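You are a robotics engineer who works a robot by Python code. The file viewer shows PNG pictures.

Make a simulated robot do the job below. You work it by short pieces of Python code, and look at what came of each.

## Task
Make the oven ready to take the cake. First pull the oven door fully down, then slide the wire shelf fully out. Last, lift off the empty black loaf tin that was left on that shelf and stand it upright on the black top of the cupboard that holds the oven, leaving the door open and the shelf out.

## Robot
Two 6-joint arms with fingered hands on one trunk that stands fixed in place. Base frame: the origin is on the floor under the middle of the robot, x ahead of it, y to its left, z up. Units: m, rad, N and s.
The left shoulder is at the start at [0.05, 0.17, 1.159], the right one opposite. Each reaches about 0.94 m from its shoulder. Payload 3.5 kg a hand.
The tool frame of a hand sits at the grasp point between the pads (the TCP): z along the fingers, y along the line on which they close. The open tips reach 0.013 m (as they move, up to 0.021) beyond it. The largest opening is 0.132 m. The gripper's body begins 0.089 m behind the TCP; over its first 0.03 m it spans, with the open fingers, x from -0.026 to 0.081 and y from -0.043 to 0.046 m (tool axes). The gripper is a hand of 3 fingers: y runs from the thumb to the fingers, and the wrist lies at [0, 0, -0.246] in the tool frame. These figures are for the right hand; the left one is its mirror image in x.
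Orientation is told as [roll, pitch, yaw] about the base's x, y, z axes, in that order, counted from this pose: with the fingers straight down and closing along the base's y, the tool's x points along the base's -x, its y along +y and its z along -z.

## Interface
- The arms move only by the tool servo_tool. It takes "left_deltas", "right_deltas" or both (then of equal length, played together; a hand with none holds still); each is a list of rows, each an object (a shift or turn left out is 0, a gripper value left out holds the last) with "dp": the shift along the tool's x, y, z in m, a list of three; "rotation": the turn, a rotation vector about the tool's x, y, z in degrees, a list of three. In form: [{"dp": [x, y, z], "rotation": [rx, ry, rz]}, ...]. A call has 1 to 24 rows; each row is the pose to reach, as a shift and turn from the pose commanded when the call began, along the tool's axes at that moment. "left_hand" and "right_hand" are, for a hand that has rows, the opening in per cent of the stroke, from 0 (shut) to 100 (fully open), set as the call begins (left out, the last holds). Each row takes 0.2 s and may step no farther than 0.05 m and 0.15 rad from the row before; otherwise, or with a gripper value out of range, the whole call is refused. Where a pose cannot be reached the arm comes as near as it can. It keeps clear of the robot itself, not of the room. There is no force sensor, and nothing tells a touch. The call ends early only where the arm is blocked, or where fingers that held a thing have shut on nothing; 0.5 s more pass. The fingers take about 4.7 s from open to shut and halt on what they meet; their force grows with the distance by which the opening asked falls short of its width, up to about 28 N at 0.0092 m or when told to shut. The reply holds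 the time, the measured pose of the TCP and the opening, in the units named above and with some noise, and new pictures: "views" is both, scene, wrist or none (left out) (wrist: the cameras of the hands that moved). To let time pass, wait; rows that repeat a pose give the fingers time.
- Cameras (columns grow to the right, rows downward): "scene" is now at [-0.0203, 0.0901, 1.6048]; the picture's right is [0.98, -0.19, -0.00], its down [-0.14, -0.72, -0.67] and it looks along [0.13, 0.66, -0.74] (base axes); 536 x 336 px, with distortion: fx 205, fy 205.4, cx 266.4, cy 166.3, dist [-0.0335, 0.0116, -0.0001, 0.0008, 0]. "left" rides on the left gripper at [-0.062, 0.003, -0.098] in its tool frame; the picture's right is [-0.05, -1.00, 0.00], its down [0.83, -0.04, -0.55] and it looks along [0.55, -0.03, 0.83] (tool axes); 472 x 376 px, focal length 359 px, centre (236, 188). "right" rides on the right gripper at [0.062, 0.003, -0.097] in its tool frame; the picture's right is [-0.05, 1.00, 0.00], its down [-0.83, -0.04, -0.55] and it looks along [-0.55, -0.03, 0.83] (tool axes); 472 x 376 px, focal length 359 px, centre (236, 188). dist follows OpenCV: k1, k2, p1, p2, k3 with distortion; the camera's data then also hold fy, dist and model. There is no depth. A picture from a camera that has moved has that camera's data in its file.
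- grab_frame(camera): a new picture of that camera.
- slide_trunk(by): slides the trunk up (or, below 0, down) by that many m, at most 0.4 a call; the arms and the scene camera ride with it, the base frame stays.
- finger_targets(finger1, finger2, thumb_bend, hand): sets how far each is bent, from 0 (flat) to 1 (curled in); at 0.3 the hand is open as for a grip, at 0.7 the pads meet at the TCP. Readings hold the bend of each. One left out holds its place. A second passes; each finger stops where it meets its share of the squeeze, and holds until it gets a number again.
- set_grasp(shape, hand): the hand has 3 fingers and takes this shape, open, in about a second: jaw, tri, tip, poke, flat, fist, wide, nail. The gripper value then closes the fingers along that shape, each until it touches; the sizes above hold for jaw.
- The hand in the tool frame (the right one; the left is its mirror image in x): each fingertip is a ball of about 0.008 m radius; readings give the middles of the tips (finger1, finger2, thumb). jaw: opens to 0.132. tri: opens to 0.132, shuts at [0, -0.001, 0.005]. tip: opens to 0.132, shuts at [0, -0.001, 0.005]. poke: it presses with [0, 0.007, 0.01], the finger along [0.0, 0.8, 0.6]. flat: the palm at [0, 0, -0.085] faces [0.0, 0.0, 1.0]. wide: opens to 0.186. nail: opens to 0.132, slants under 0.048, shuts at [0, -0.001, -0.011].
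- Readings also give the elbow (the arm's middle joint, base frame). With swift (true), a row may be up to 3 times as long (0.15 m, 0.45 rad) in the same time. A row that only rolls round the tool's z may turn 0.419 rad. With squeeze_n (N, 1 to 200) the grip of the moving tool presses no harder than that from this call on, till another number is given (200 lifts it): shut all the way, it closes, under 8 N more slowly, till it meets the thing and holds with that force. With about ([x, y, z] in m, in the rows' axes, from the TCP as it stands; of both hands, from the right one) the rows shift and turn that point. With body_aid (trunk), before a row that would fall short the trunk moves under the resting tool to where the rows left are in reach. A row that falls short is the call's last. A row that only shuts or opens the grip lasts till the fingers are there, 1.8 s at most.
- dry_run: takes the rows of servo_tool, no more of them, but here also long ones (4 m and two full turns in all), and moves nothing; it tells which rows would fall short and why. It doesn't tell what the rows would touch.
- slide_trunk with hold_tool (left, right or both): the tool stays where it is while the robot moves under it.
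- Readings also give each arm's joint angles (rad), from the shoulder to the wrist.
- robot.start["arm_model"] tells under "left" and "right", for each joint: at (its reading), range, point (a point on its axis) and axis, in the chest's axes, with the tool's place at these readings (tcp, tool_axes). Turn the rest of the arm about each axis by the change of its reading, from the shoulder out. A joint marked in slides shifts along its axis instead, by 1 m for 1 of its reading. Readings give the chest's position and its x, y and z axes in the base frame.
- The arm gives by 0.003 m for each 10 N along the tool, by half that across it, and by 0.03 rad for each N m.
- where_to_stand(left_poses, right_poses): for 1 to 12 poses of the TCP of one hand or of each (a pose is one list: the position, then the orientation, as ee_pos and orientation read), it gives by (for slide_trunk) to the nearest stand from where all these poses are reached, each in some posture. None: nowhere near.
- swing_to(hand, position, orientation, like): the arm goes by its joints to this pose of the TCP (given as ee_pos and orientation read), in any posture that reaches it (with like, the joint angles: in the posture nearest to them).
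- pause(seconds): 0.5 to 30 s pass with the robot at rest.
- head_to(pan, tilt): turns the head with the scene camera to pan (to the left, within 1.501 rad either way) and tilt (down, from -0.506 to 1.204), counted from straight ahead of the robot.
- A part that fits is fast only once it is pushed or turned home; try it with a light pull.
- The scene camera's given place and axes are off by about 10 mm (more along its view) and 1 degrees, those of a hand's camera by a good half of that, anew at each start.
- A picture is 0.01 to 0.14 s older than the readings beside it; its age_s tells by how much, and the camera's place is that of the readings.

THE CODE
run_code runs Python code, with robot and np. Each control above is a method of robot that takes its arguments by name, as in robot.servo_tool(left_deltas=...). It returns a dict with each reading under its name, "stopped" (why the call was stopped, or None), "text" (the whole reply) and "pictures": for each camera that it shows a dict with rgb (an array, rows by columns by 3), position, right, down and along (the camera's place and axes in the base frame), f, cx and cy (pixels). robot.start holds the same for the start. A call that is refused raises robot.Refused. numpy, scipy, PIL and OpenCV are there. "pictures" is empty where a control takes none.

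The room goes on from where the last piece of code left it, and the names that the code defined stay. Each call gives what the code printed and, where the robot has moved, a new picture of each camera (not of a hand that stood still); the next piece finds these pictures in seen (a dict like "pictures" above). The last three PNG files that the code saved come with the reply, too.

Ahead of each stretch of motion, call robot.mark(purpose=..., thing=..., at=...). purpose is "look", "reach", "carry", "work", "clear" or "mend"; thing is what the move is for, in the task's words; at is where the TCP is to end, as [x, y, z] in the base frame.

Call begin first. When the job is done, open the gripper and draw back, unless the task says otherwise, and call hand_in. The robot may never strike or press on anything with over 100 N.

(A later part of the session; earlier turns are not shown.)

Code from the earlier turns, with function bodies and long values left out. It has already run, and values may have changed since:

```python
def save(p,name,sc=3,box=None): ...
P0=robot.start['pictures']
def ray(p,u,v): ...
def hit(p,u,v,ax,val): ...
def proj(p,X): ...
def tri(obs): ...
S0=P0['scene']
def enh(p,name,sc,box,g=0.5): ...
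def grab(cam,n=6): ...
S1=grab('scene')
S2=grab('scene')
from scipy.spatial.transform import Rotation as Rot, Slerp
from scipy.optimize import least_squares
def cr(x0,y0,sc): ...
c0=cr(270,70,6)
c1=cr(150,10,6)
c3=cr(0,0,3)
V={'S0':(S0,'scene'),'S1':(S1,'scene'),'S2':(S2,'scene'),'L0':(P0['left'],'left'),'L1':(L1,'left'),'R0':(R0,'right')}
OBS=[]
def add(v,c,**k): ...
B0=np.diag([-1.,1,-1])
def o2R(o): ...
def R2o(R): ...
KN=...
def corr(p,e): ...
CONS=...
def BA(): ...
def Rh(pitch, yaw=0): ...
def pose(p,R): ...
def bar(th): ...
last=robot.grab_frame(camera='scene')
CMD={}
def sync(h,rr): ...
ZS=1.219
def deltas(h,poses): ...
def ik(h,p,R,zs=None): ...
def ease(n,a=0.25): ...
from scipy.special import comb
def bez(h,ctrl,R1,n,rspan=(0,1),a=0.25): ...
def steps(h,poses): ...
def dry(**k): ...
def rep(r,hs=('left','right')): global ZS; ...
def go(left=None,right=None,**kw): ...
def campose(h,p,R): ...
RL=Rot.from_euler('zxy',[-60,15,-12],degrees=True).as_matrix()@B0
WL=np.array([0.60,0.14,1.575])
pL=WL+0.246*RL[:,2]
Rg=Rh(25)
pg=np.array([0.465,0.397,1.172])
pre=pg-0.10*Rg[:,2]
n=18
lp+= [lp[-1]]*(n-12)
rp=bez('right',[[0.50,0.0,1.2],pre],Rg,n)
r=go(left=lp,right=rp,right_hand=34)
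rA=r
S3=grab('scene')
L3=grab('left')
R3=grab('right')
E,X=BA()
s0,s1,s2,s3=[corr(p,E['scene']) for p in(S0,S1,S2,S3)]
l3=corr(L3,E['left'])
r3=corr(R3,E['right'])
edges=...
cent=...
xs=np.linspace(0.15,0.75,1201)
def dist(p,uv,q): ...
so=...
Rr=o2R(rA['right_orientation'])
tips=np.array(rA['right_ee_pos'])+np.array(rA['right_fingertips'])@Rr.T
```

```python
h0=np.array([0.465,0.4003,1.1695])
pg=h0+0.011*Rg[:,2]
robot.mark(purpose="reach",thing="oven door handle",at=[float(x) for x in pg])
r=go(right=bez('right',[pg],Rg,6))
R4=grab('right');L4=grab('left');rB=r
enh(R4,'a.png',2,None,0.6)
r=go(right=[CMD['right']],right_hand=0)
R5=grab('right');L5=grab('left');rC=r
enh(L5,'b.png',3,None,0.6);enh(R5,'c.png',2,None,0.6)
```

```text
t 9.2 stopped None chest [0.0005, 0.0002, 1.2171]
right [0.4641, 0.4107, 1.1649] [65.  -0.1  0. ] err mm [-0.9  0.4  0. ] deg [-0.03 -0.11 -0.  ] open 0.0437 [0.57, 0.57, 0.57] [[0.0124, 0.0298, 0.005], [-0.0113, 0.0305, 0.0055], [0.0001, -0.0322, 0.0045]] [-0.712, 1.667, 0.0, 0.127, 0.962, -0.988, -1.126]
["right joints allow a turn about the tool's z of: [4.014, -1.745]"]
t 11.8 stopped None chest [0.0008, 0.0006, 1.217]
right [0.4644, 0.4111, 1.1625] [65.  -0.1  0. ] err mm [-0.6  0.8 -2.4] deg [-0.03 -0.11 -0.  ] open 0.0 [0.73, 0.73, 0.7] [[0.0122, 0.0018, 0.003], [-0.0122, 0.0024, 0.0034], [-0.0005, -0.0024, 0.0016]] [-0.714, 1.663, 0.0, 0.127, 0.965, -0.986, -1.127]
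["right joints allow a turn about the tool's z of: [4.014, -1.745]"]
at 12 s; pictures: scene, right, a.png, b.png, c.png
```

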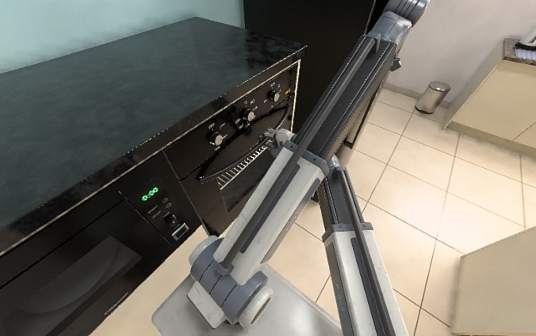

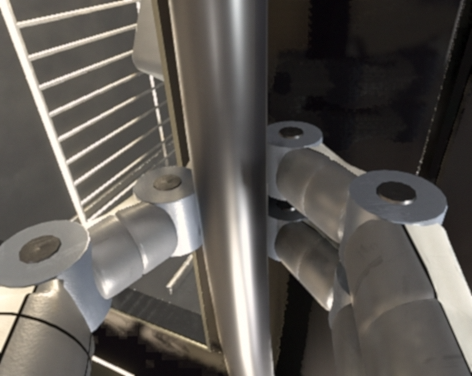

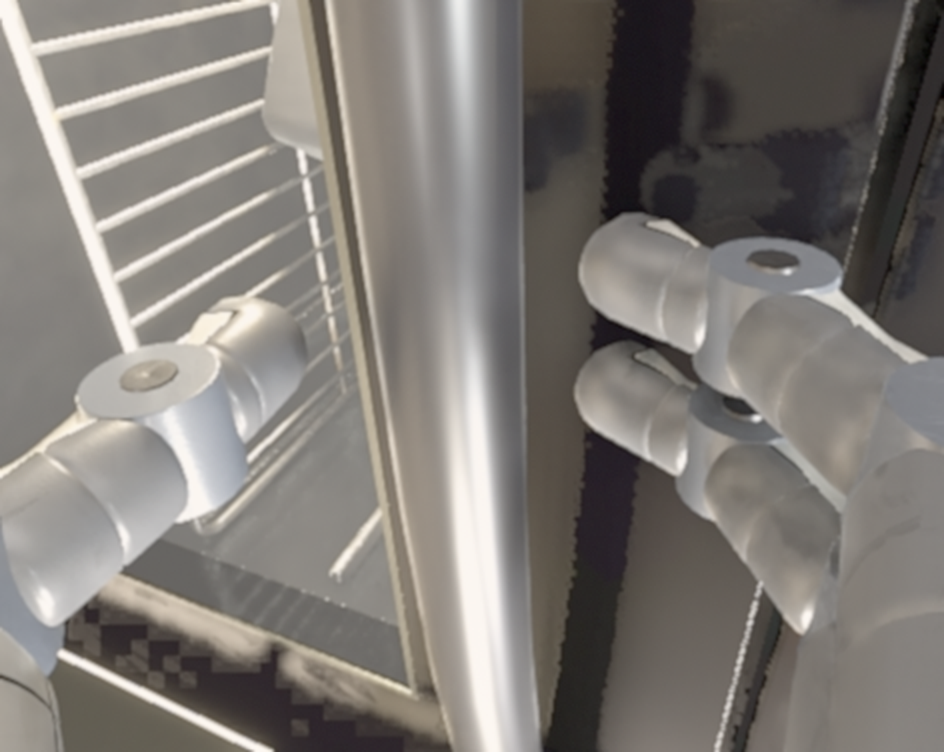

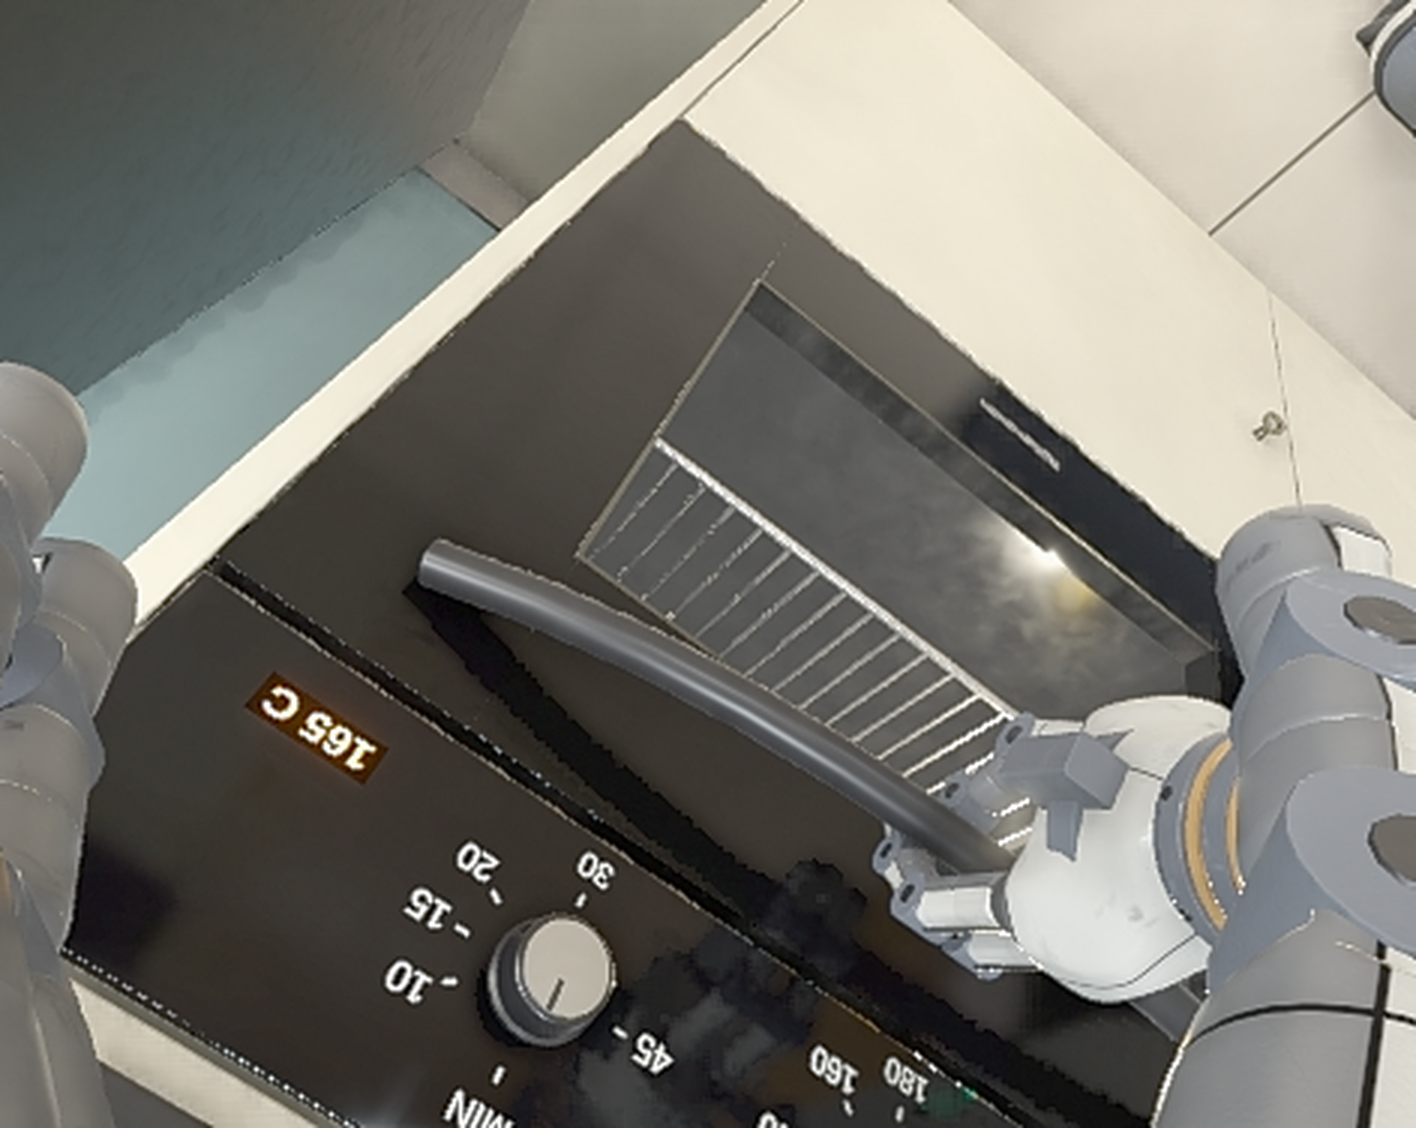

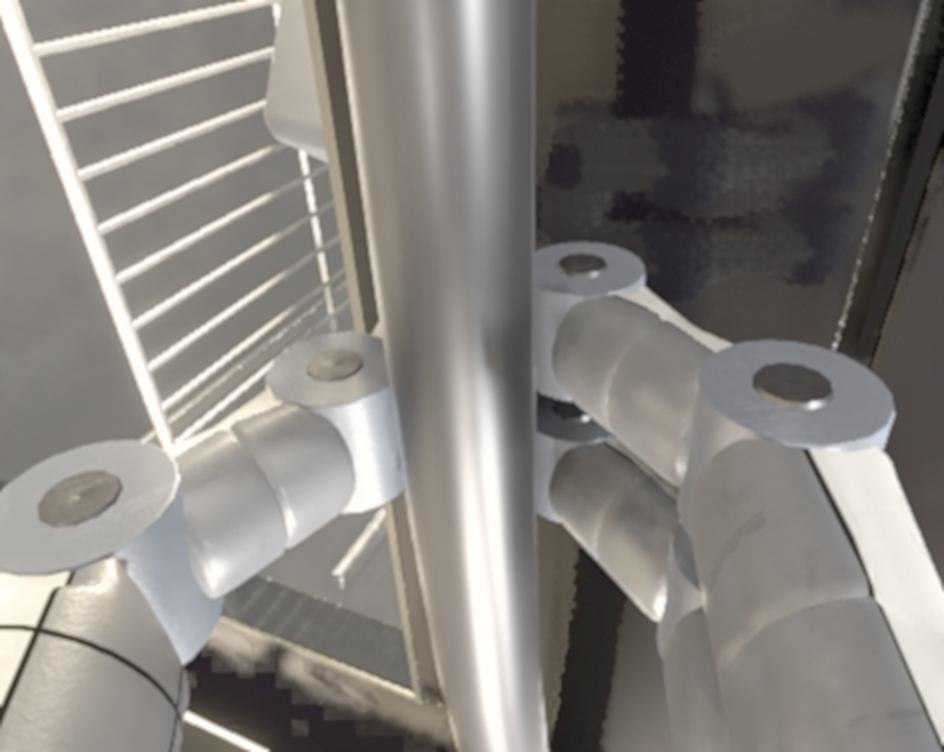

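```python
H=np.array([0.465,0.468,0.748])
def doorpose(th,dep=0.015):
    R=Rh(25-50*th/90); return bar(th)+min(dep,0.011+th*0.0005)*R[:,2],R
rp=[doorpose(24*s) for s in ease(11,0.35)]
print([ik('right',*doorpose(t)) for t in range(0,91,10)])
d=dry(right=rp)
if 'every row is in reach' in d['text']:
    robot.mark(purpose="work",thing="oven door",at=[float(x) for x in doorpose(90)[0]])
    r=go(right=rp); rD=r
    S6=grab('scene');L6=grab('left');R6=grab('right')
    enh(S6,'a.png',6,(130,110,400,336));enh(L6,'b.png',3,None,0.6);enh(R6,'c.png',2,None,0.6)
```

```text
[array([ 0.55 , 40.729,  5.301, 56.649]), array([ 0.501, 34.037,  1.171, 58.608]), array([ 0.465, 26.396, -5.134, 63.171]), array([  0.45 ,  18.649, -13.523,  70.031]), array([  0.46 ,  11.506, -22.962,  78.326]), array([  0.493,   5.624, -32.153,  86.728]), array([  0.544,   1.458, -40.244,  94.268]), array([  0.608,  -0.757, -46.989, 100.619]), array([  0.681,  -0.922, -52.473, 105.858]), array([  0.759,   0.986, -56.843, 110.199])]
right steps (np.float64(0.0247), 0.0325) ik [ 0.457 23.272 -8.283 65.668]
every row is in reach
right fingertips at the last pose, as now bent (base frame): [[0.452, 0.253, 1.104], [0.476, 0.253, 1.104], [0.464, 0.251, 1.1]]
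t 14.5 stopped None chest [0.0005, 0.0003, 1.2171]
right [0.4648, 0.2491, 1.1046] [78.1  0.  -0.2] err mm [-0.2 -0.3  2.1] deg [-0.24  0.   -0.17] open 0.0 [0.73, 0.73, 0.7] [[0.0122, 0.0018, 0.003], [-0.0122, 0.0024, 0.0034], [0.0002, -0.0005, 0.002]] [-0.408, 1.435, 0.0, 0.033, 1.407, -1.143, -1.632]
["right joints allow a turn about the tool's z of: [4.538, -1.222]"]
at 14 s; pictures: scene, right, a.png, b.png, c.png
```

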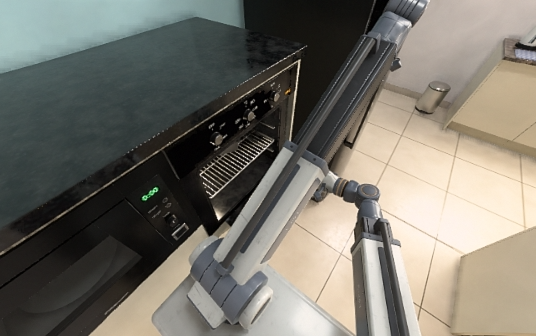

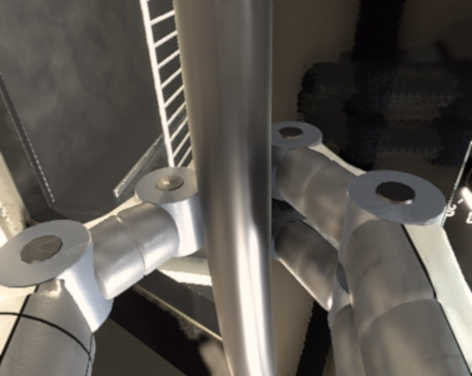

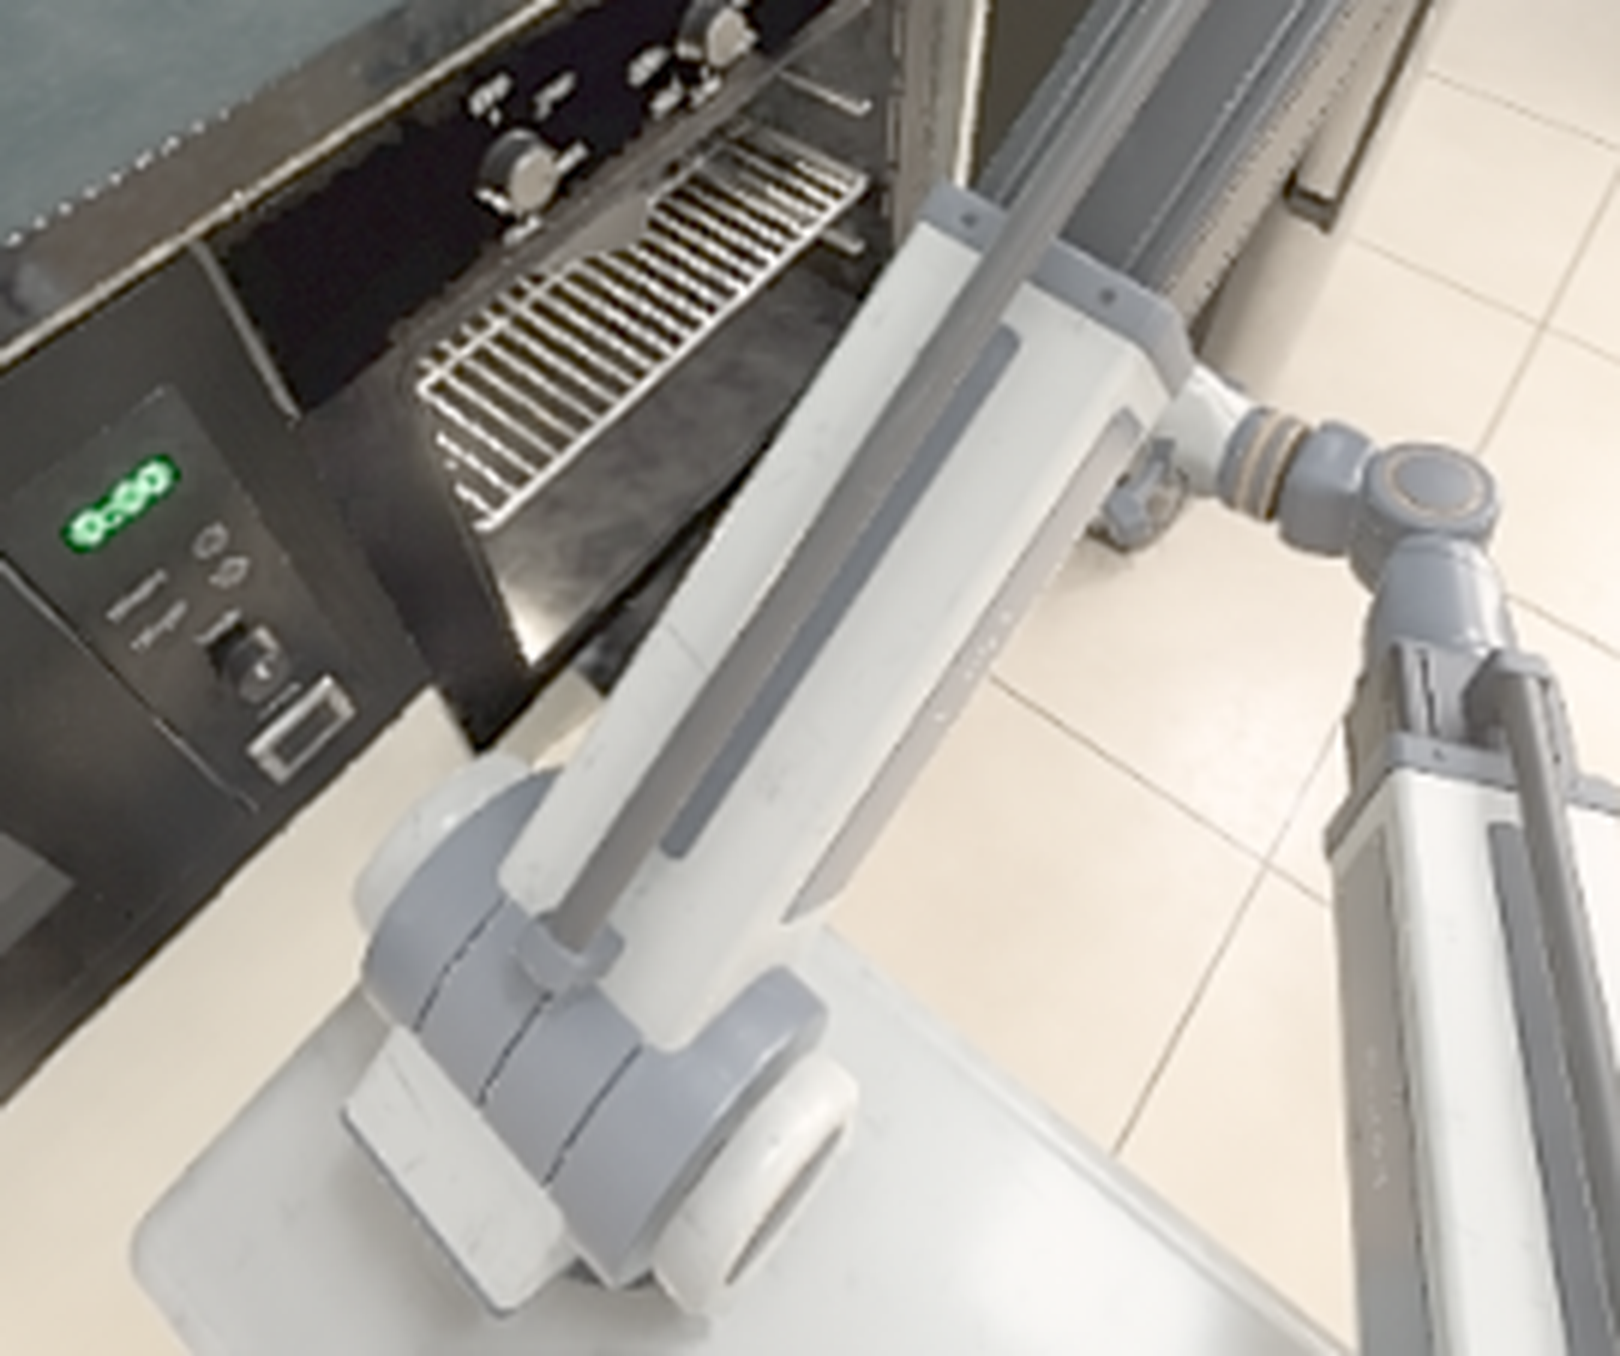

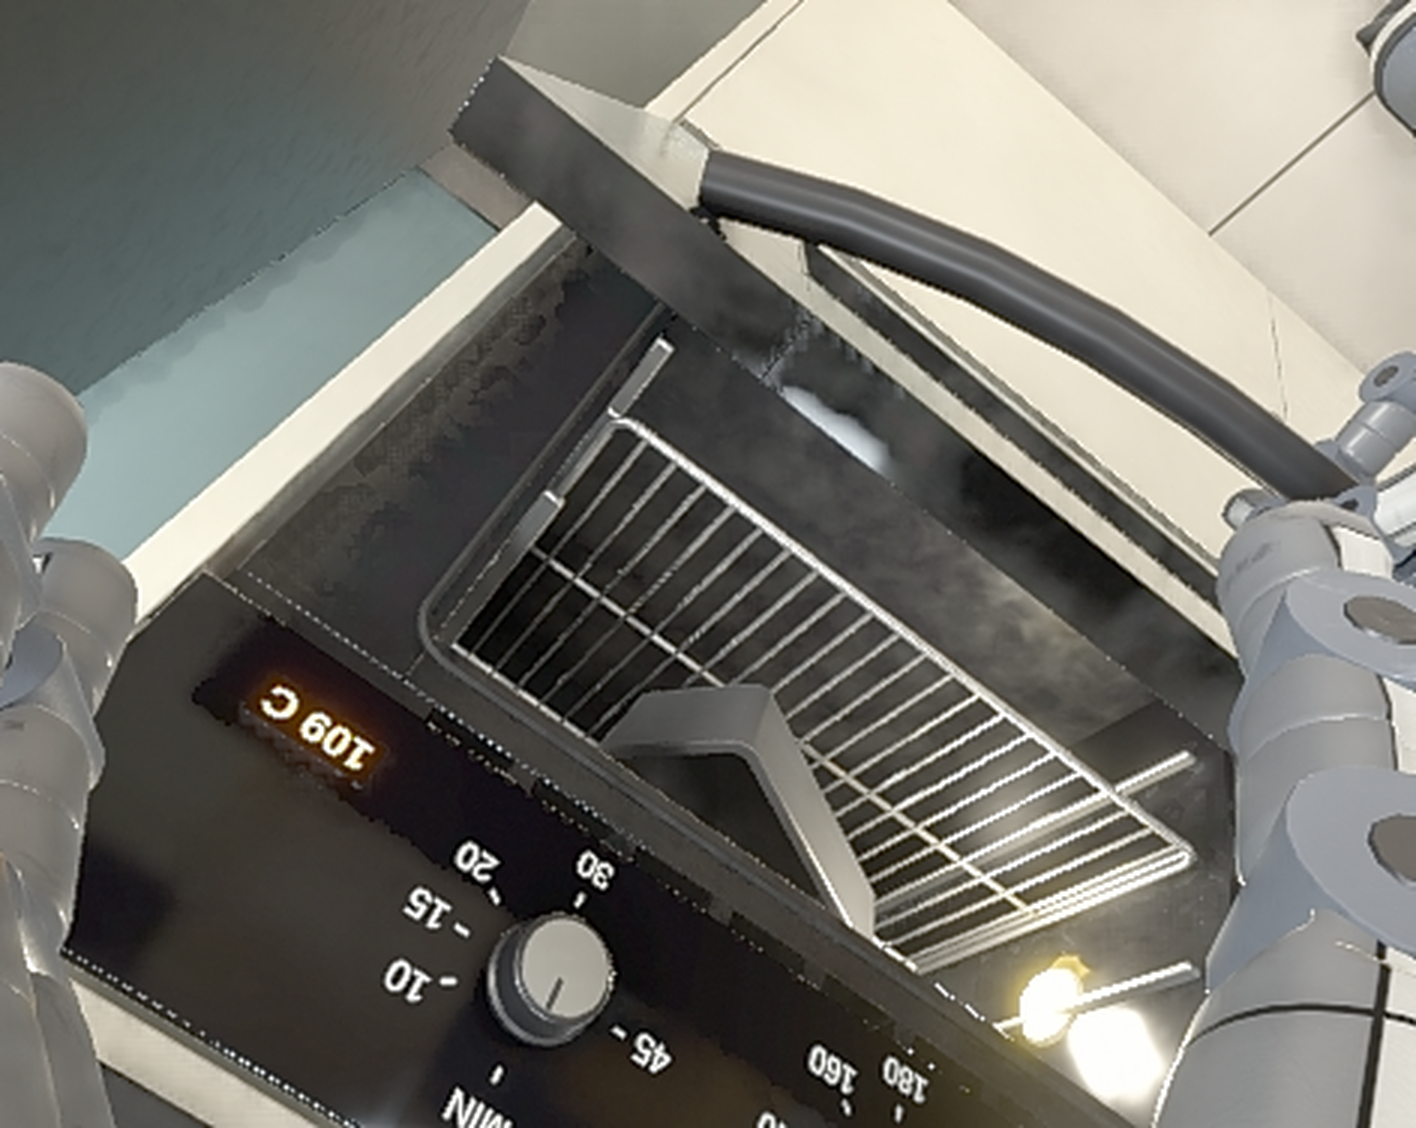

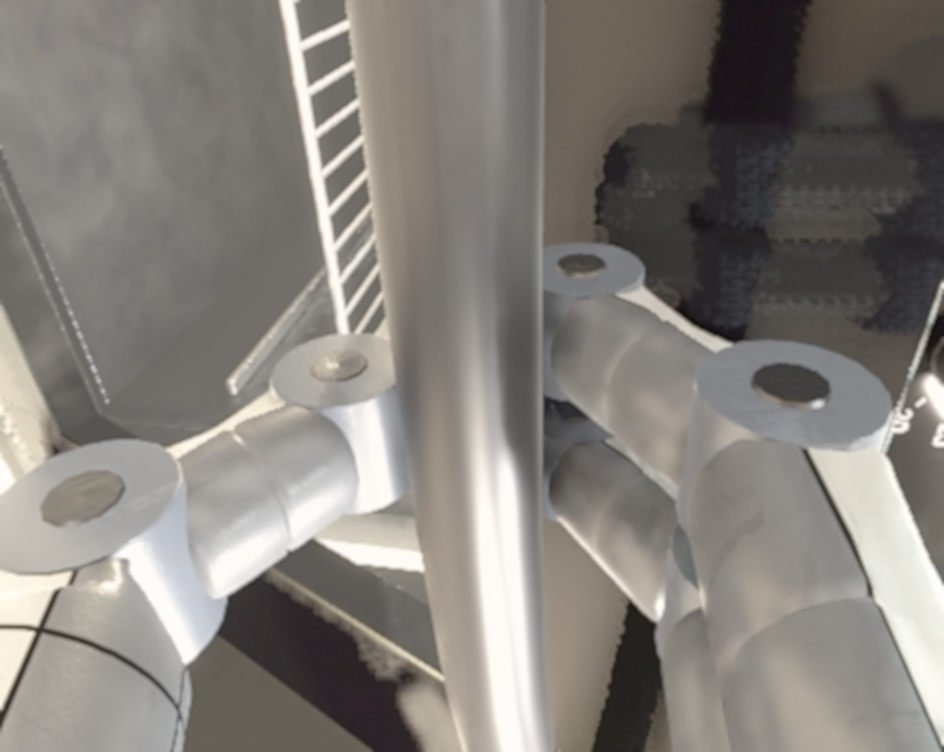

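```python
l6=corr(L6,E['left'])
print([hit(l6,*c3(*uv),0,0.7415) for uv in[(501,56),(450,133),(674,120),(222,562),(684,122)]])
rp=[doorpose(24+4.5*s) for s in ease(5,0.3)]
r=go(right=rp); rE=r
S7=grab('scene');L7=grab('left');R7=grab('right')
enh(L7,'b.png',3,None,0.6);enh(R7,'c.png',2,None,0.6)
```

```text
[array([0.7415, 0.264 , 1.1703]), array([0.7415, 0.2838, 1.1817]), array([0.7415, 0.4296, 0.7939]), array([0.7415, 0.4574, 1.2126]), array([0.7415, 0.4512, 0.7421])]
t 16.3 stopped stopped in row 5 (right hand): the arm was blocked; the commanded pose is now the measured one chest [0.0009, -0.0004, 1.2177]
right [0.4639, 0.2491, 1.101] [79.4  0.1  0.1] err mm [-1.1 26.9 17.3] deg [-1.42  0.06  0.06] open 0.0 [0.71, 0.71, 0.72] [[0.0118, 0.0056, 0.0051], [-0.0117, 0.006, 0.0046], [-0.0004, 0.0056, -0.0006]] [-0.403, 1.412, 0.0, 0.035, 1.438, -1.15, -1.663]
["right joints allow a turn about the tool's z of: [4.538, -1.222]", 'stopped in row 5 (right hand): the arm was blocked; the commanded pose is now the measured one']
at 16 s; pictures: scene, right, b.png, c.png
```

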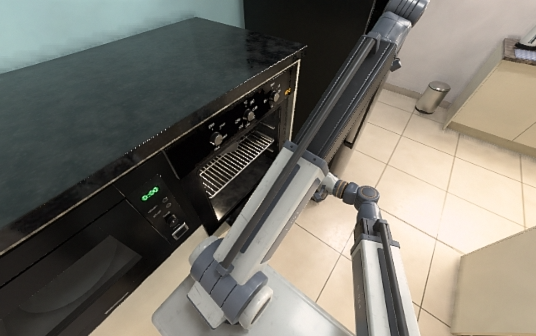

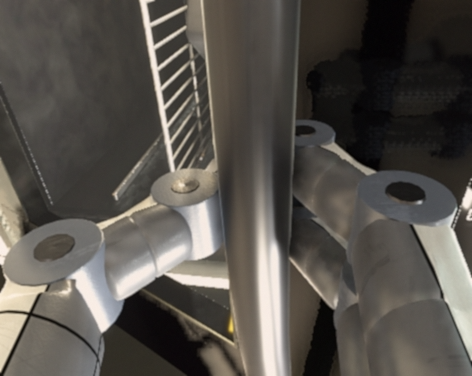

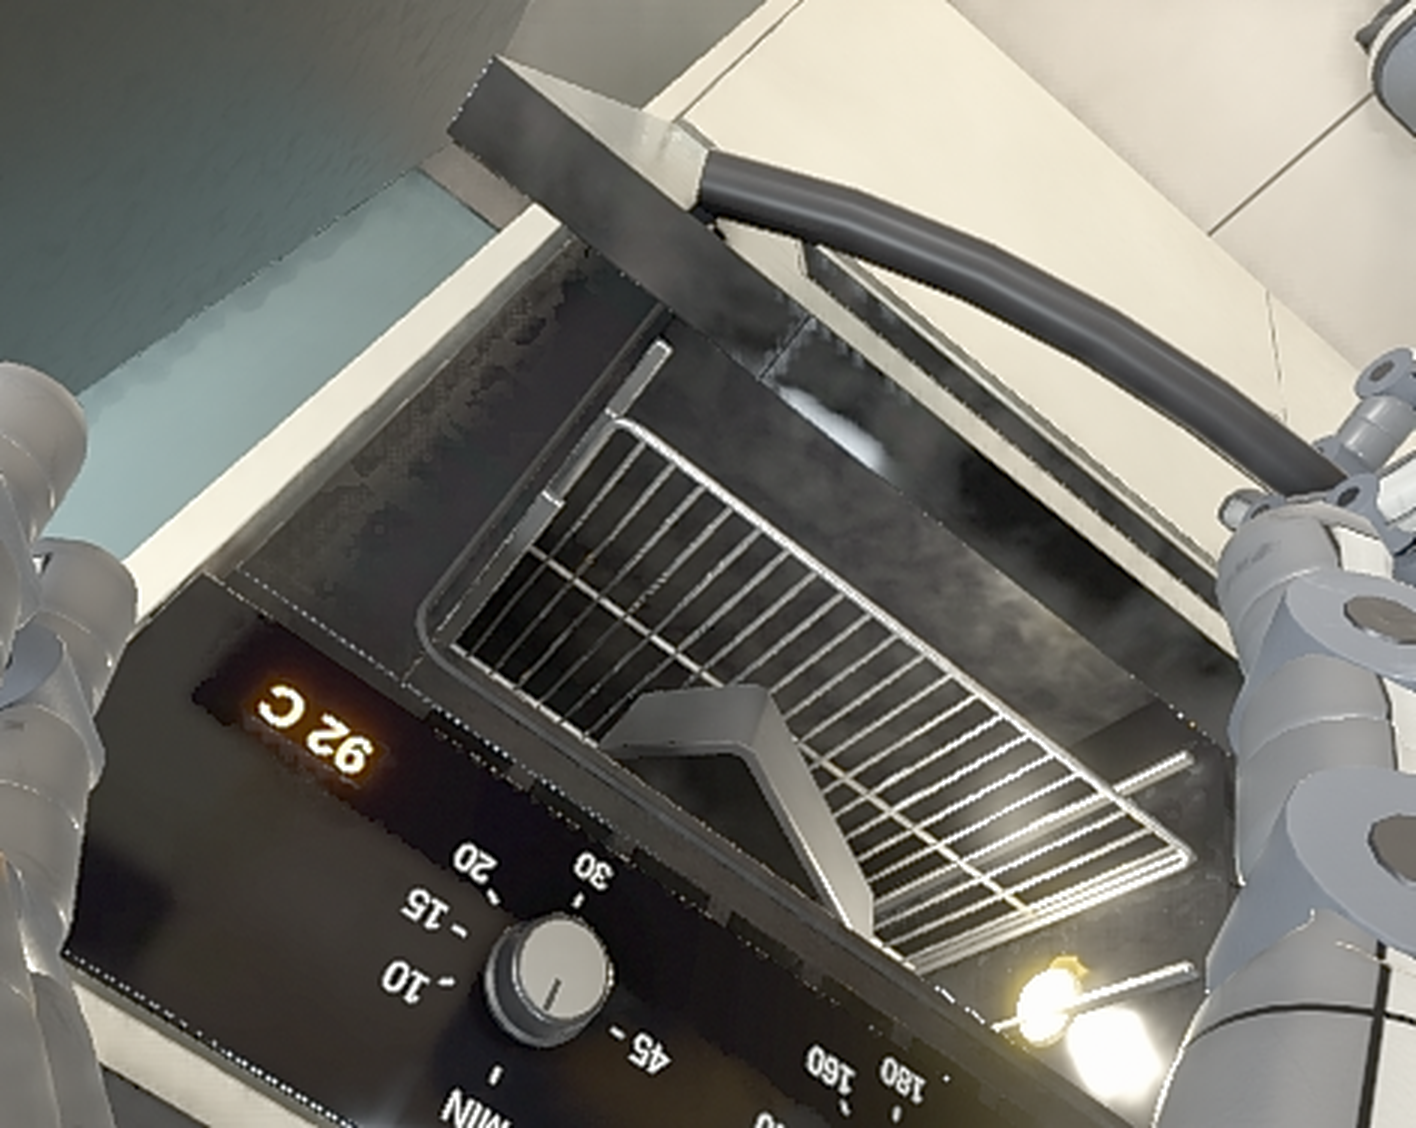

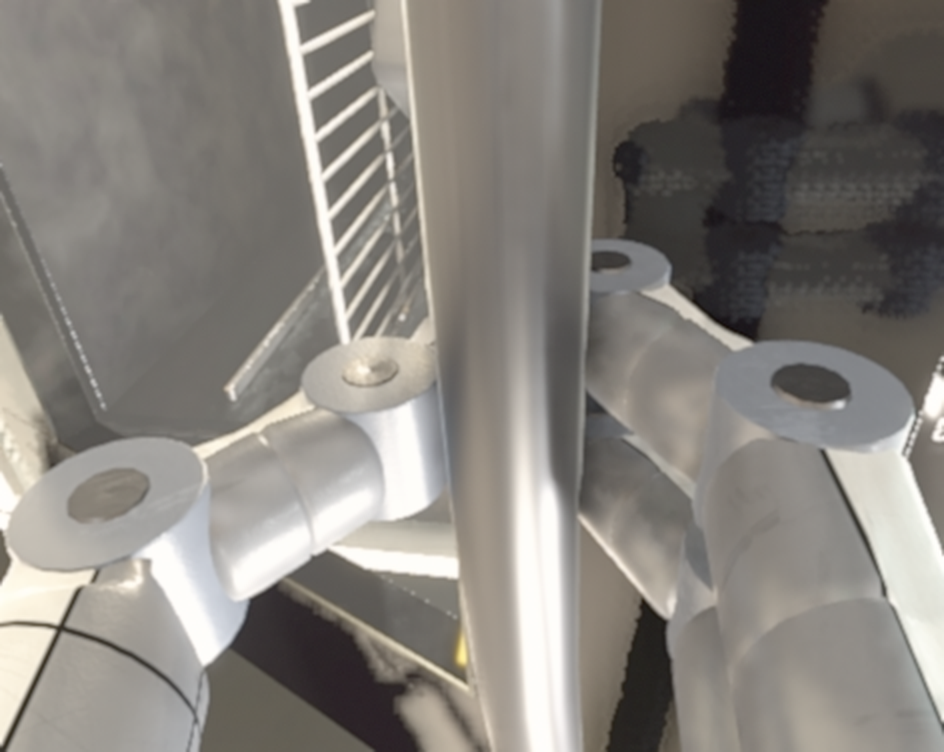

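```python
sync('right',rE)
AM=robot.start['arm_model']
def fk(h,q,zs=None):
    m=AM[h]; R=np.eye(3); t=np.zeros(3)
    for i in range(7):
        a=np.array(m['axis'][i]); d=q[i]-m['at'][i]
        if np.linalg.norm(a)<0.5: continue
        a=a/np.linalg.norm(a)
        if m['slides'][i]: Ri=np.eye(3); ti=a*d
        else: Ri=Rot.from_rotvec(a*d).as_matrix(); pt=np.array(m['point'][i]); ti=pt-Ri@pt
        t=R@ti+t; R=R@Ri
    T=Rot.from_matrix(np.array(m['tool_axes']).T).as_matrix()
    return R@np.array(m['tcp'])+t+[0.0015,0,(zs or ZS)-0.002],R@T
qL=np.array(rA['left_joint angles']); print(fk('left',qL)[0],R2o(fk('left',qL)[1]),rA['left_ee_pos'],rA['left_orientation'])
def jpath(h,qs,n,a=0.25):
    qs=np.array(qs);k=len(qs)-1
    out=[];p0,R0_=CMD[h];f0=fk(h,qs[0]);dp=p0-f0[0];dr=Rot.from_matrix(R0_@f0[1].T).as_rotvec()
    for s in ease(n,a):
        p,R=fk(h,sum(comb(k,i)*(1-s)**(k-i)*s**i*qs[i] for i in range(k+1)))
        out.append((p+(1-s)*dp,Rot.from_rotvec((1-s)*dr).as_matrix()@R))
    return out
d2r=np.radians
qM=np.array([d2r(-45),d2r(90+34),0,0.2,-0.15,-1.96,1.2]); qP=np.array([d2r(-77),d2r(90+42),0,0.18,0,-1.94,1.571])
pts=np.array([[0.15,0.3,1.09],[0.15,0.1,1.09],[0.15,0,1.09],[0.15,-0.2,1.09],[0.15,0.3,1.0]])
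for q in(qM,qP):
    print(fk('left',q)[0],proj(campose('left',*fk('left',q)),pts))
lp=jpath('left',[qL,qM],14)
rp=bez('right',[doorpose(23.7)[0]],doorpose(23.7)[1],3); rp+=[rp[-1]]*11
d=dry(left=lp,right=rp)
d=dry(left=lp[1::2]+[fk('left',qM+(qP-qM)*s) for s in np.linspace(0.1,1,10)])
```

```text
[0.6475 0.2023 1.3464] [ 0.3172  0.1166 -0.9967] [0.6492, 0.2028, 1.3448] [0.316, 0.116, -0.995]
[ 0.4718 -0.2036  1.3256] [[267.7759 468.114 ]
 [350.2873 410.0687]
 [403.8371 372.3973]
 [550.7647 269.0363]
 [272.9033 413.5058]]
[ 0.1699 -0.3498  1.3889] [[127.2999 548.3268]
 [157.5724 444.0648]
 [174.6623 385.2049]
 [213.6695 250.8594]
 [141.4641 487.0058]]
left steps (np.float64(0.0439), 0.0314) ik [  0.619 -45.016  33.925 112.174]
right steps (np.float64(0.0016), 0.0097) ik [ 0.457 23.506 -8.123 65.454]
every row is in reach
left fingertips at the last pose, as now bent (base frame): [[0.543, -0.18, 1.338], [0.532, -0.159, 1.334], [0.41, -0.24, 1.308]]
right fingertips at the last pose, as now bent (base frame): [[0.453, 0.258, 1.105], [0.477, 0.258, 1.105], [0.465, 0.252, 1.105]]
left steps (np.float64(0.0876), 0.0622) ik [  0.599 -77.045  41.9   111.038]
every row is in reach
left fingertips at the last pose, as now bent (base frame): [[0.247, -0.348, 1.389], [0.242, -0.326, 1.38], [0.099, -0.371, 1.385]]
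at 16 s; pictures: scene
```

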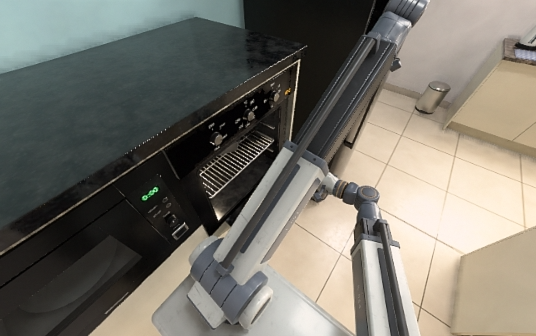

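```python
pts=np.array([[0.15,0.2,1.08],[0.15,0.1,1.08],[0.15,0,1.08],[0.15,-0.1,1.08],[0.15,0.3,1.0]])
for yaw,el,ex,q5,q7 in[(-45,33,0.12,0,1.571),(-50,33,0.10,0,1.571),(-55,35,0.10,0,1.571),(-55,35,0.1,0.2,1.571),(-55,35,0.1,0,1.9),(-50,30,0.1,0,1.9)]:
    q=[d2r(yaw),d2r(90+el),0,ex,q5,-1.98,q7]; c=campose('left',*fk('left',q))
    print(yaw,el,ex,q5,q7,fk('left',q)[0],c['position'],proj(c,pts).round().tolist())
```

```text
-45 33 0.12 0 1.571 [ 0.3992 -0.1791  1.2691] [ 0.4332 -0.2083  1.3765] [[146.0, 435.0], [201.0, 400.0], [263.0, 361.0], [334.0, 316.0], [114.0, 410.0]]
-50 33 0.1 0 1.571 [ 0.3566 -0.1953  1.2581] [ 0.388  -0.2274  1.3656] [[140.0, 440.0], [192.0, 400.0], [250.0, 355.0], [319.0, 303.0], [113.0, 415.0]]
-55 35 0.1 0 1.571 [ 0.3226 -0.2193  1.2747] [ 0.3489 -0.2509  1.3836] [[139.0, 445.0], [183.0, 402.0], [235.0, 352.0], [294.0, 294.0], [117.0, 426.0]]
-55 35 0.1 0.2 1.571 [ 0.2844 -0.2429  1.2783] [ 0.3219 -0.268   1.3857] [[116.0, 467.0], [153.0, 412.0], [194.0, 352.0], [241.0, 283.0], [94.0, 452.0]]
-55 35 0.1 0 1.9 [ 0.3226 -0.2193  1.2747] [ 0.3626 -0.2359  1.3828] [[8.0, 421.0], [73.0, 383.0], [142.0, 342.0], [218.0, 298.0], [-15.0, 396.0]]
-50 30 0.1 0 1.9 [ 0.3576 -0.1965  1.2331] [ 0.4049 -0.2167  1.3376] [[12.0, 414.0], [82.0, 385.0], [158.0, 353.0], [242.0, 318.0], [-13.0, 378.0]]
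at 16 s; pictures: none, as the robot has not moved
```

```python
qM=np.array([d2r(-50),d2r(125),0,0.12,-0.05,-1.98,1.5]); qP=np.array([d2r(-77),d2r(132),0,0.10,0,-1.96,1.571])
qC=(qL+qM)/2; qC[1]+=0.03; qC[3]=0.2
lp=jpath('left',[qL,qC,qM],15)
rp=bez('right',[doorpose(23.7)[0]],doorpose(23.7)[1],3); rp+=[rp[-1]]*12
d=dry(left=lp,right=rp)
if 'every row is in reach' in d['text']:
    robot.mark(purpose="mend",thing="oven door",at=[float(x) for x in fk('left',qP)[0]])
    r=go(left=lp,right=rp); rF=r
    S8=grab('scene');L8=grab('left');R8=grab('right')
    enh(S8,'a.png',6,(130,110,400,336));enh(L8,'b.png',3,None,0.7)
```

```text
left steps (np.float64(0.047), 0.0431) ik [  0.539 -50.023  34.903 113.303]
right steps (np.float64(0.0016), 0.0097) ik [ 0.457 23.506 -8.123 65.454]
every row is in reach
left fingertips at the last pose, as now bent (base frame): [[0.442, -0.165, 1.289], [0.428, -0.146, 1.284], [0.318, -0.247, 1.279]]
right fingertips at the last pose, as now bent (base frame): [[0.453, 0.258, 1.105], [0.477, 0.258, 1.105], [0.465, 0.252, 1.105]]
t 20.5 stopped None chest [0.0007, -0.0003, 1.2176]
left [0.3766, -0.1992, 1.2855] [  3.4 -11.2 -52.8] err mm [ 2. -0. -1.] deg [ 0.25 -0.01  0.19] open 0.1322 [0.3, 0.3, 0.3] [[-0.0116, 0.0734, 0.006], [0.0117, 0.0735, 0.0056], [-0.0002, -0.0752, 0.004]] [-0.876, 2.18, 0.0, 0.122, -0.058, -1.981, 1.503]
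right [0.4644, 0.2507, 1.1016] [78.4 -0.1  0.1] err mm [-0.6 -0.6 -2.1] deg [ 0.27 -0.06  0.11] open 0.0 [0.71, 0.72, 0.74] [[0.0111, 0.0054, 0.005], [-0.0119, 0.0044, 0.0043], [-0.0005, 0.0037, -0.0014]] [-0.408, 1.424, 0.0, 0.037, 1.417, -1.147, -1.644]
["left joints allow a turn about the tool's z of: [4.363, -1.396]", "right joints allow a turn about the tool's z of: [4.538, -1.222]"]
at 20 s; pictures: scene, left, a.png, b.png
```

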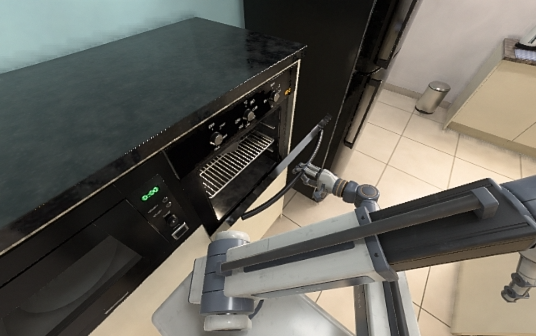

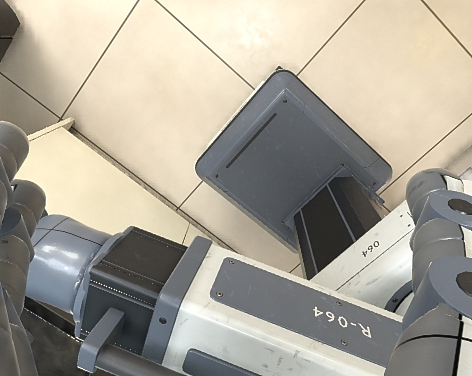

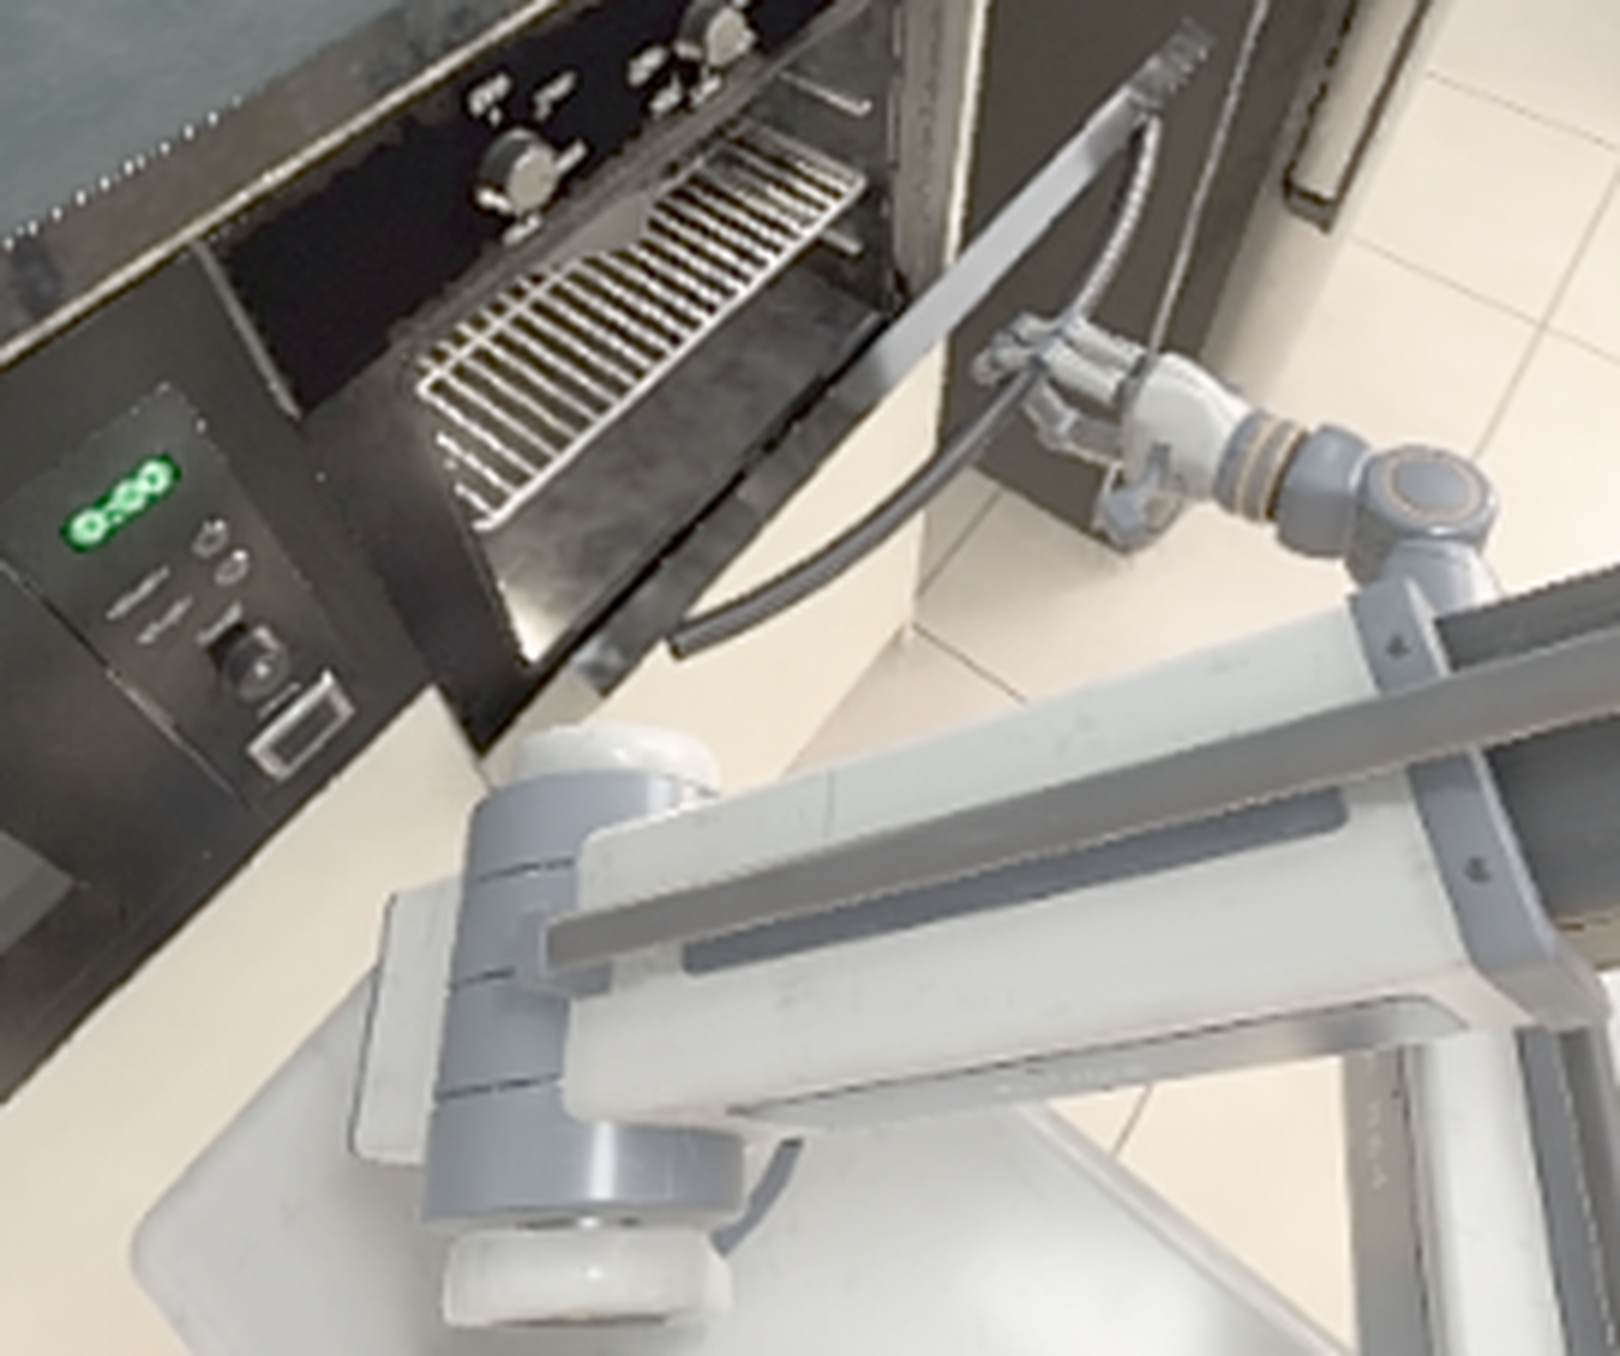

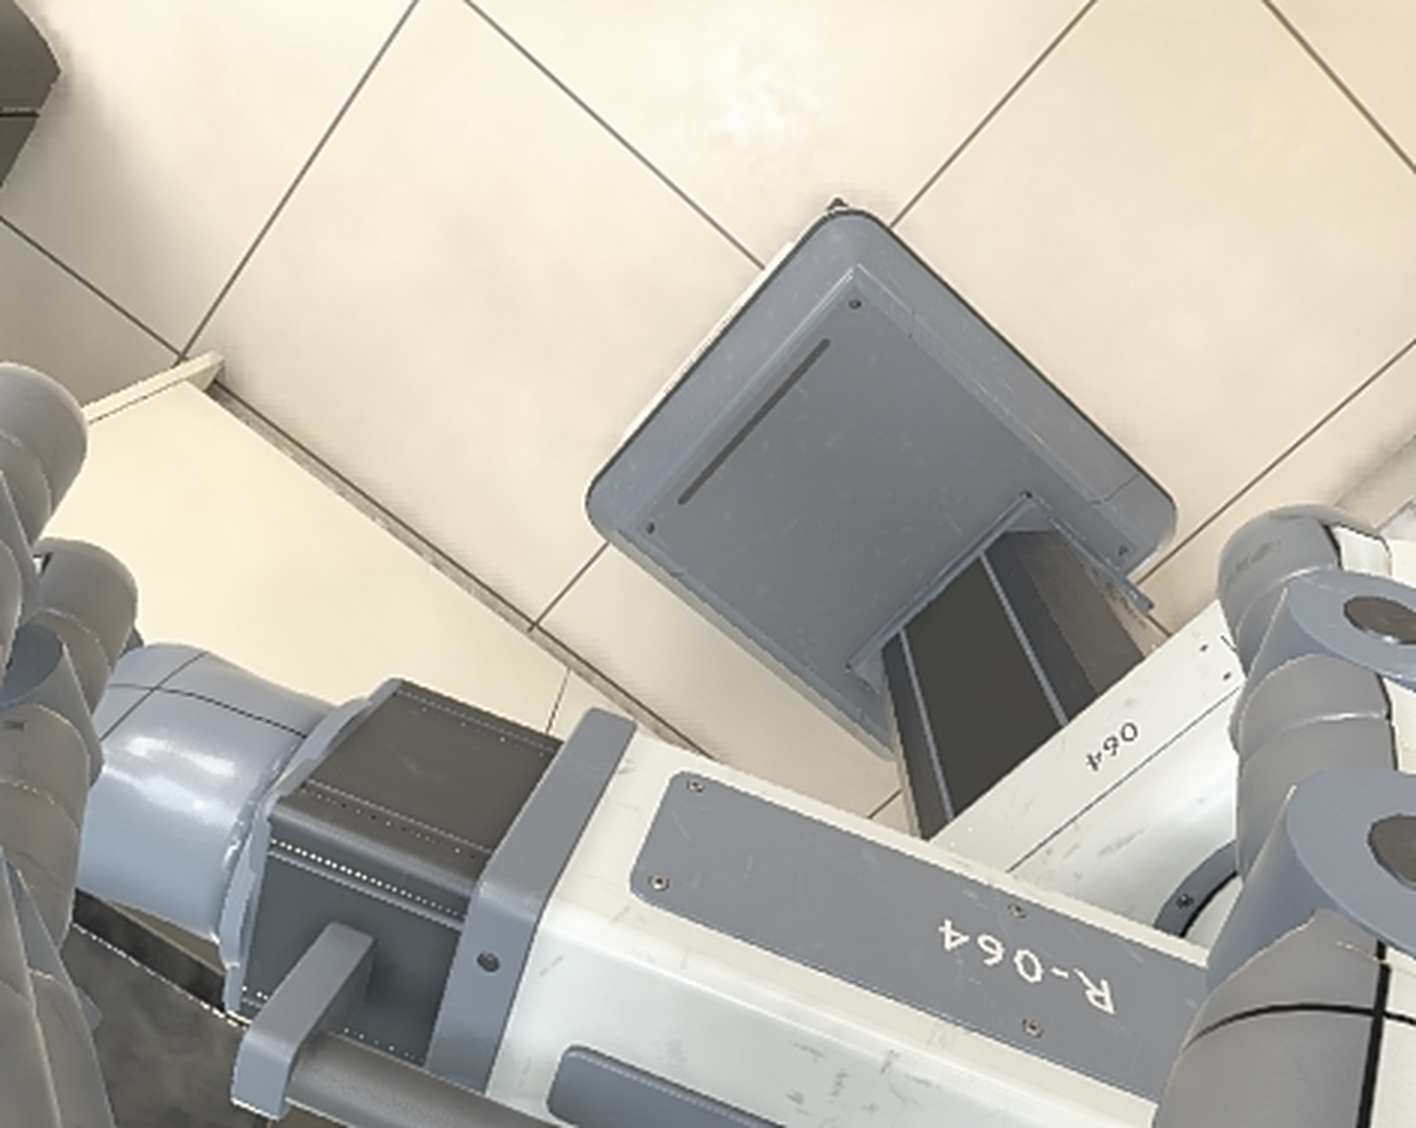

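```python
l8=corr(L8,E['left']);s8=corr(S8,E['scene']);c8=cr(130,110,6)
for z in(1.04,1.06,1.08,1.09,1.10):
    print(z,[round(np.linalg.norm(hit(l8,*c3(*uv),2,z)[:2]-[0.05,-0.17]),4) for uv in[(1152,930),(1175,885),(1200,860),(1232,838)]],[round(np.linalg.norm(hit(s8,*c8(*uv),2,z)[:2]-[0.05,0.17]),4) for uv in[(802,1145),(785,1195),(755,1230)]],hit(s8,*c8(1200,1230),2,z),hit(s8,*c8(250,1105),2,z))
for x in(0.14,0.15,0.16):
    print(x,[hit(l8,*c3(*uv),0,x)[1:] for uv in[(920,843),(1215,602),(1010,870),(1240,688),(1050,885),(1235,740)]])
print(hit(s8,*c8(603,697),2,1.1703),hit(s8,*c8(568,668),2,1.1817),hit(s8,*c8(1213,45),2,1.1703))
print(hit(l8,*c3(222,360),2,0),hit(l8,*c3(184,358),2,0),hit(l8,*c3(60,72),2,0))
```

```text
1.04 [np.float64(0.0632), np.float64(0.0543), np.float64(0.0488), np.float64(0.0441)] [np.float64(0.0728), np.float64(0.0736), np.float64(0.0715)] [ 0.1562 -0.0523  1.04  ] [-0.0646  0.3095  1.04  ]
1.06 [np.float64(0.0689), np.float64(0.066), np.float64(0.0636), np.float64(0.0612)] [np.float64(0.0737), np.float64(0.075), np.float64(0.0731)] [ 0.1519 -0.0492  1.06  ] [-0.062   0.3014  1.06  ]
1.08 [np.float64(0.079), np.float64(0.0803), np.float64(0.0798), np.float64(0.0786)] [np.float64(0.0747), np.float64(0.0764), np.float64(0.0748)] [ 0.1477 -0.046   1.08  ] [-0.0593  0.2933  1.08  ]
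1.09 [np.float64(0.0853), np.float64(0.088), np.float64(0.0881), np.float64(0.0874)] [np.float64(0.0752), np.float64(0.0771), np.float64(0.0756)] [ 0.1456 -0.0445  1.09  ] [-0.058   0.2892  1.09  ]
1.1 [np.float64(0.0921), np.float64(0.096), np.float64(0.0966), np.float64(0.0962)] [np.float64(0.0758), np.float64(0.0778), np.float64(0.0764)] [ 0.1435 -0.0429  1.1   ] [-0.0567  0.2851  1.1   ]
0.14 [array([-0.0538,  0.9753]), array([-0.2233,  0.9815]), array([-0.0946,  1.033 ]), array([-0.2091,  1.0352]), array([-0.109 ,  1.0554]), array([-0.1964,  1.0561])]
0.15 [array([-0.061 ,  0.9914]), array([-0.224 ,  0.9973]), array([-0.1002,  1.0469]), array([-0.2104,  1.049 ]), array([-0.1141,  1.0684]), array([-0.1981,  1.0691])]
0.16 [array([-0.0681,  1.0075]), array([-0.2246,  1.0132]), array([-0.1058,  1.0607]), array([-0.2116,  1.0628]), array([-0.1191,  1.0814]), array([-0.1998,  1.0821])]
[0.1444 0.2643 1.1703] [0.1419 0.2809 1.1817] [0.7423 0.262  1.1703]
[0.7586 0.4515 0.    ] [0.7992 0.4833 0.    ] [1.0916 0.2764 0.    ]
at 20 s; pictures: none, as the robot has not moved
```

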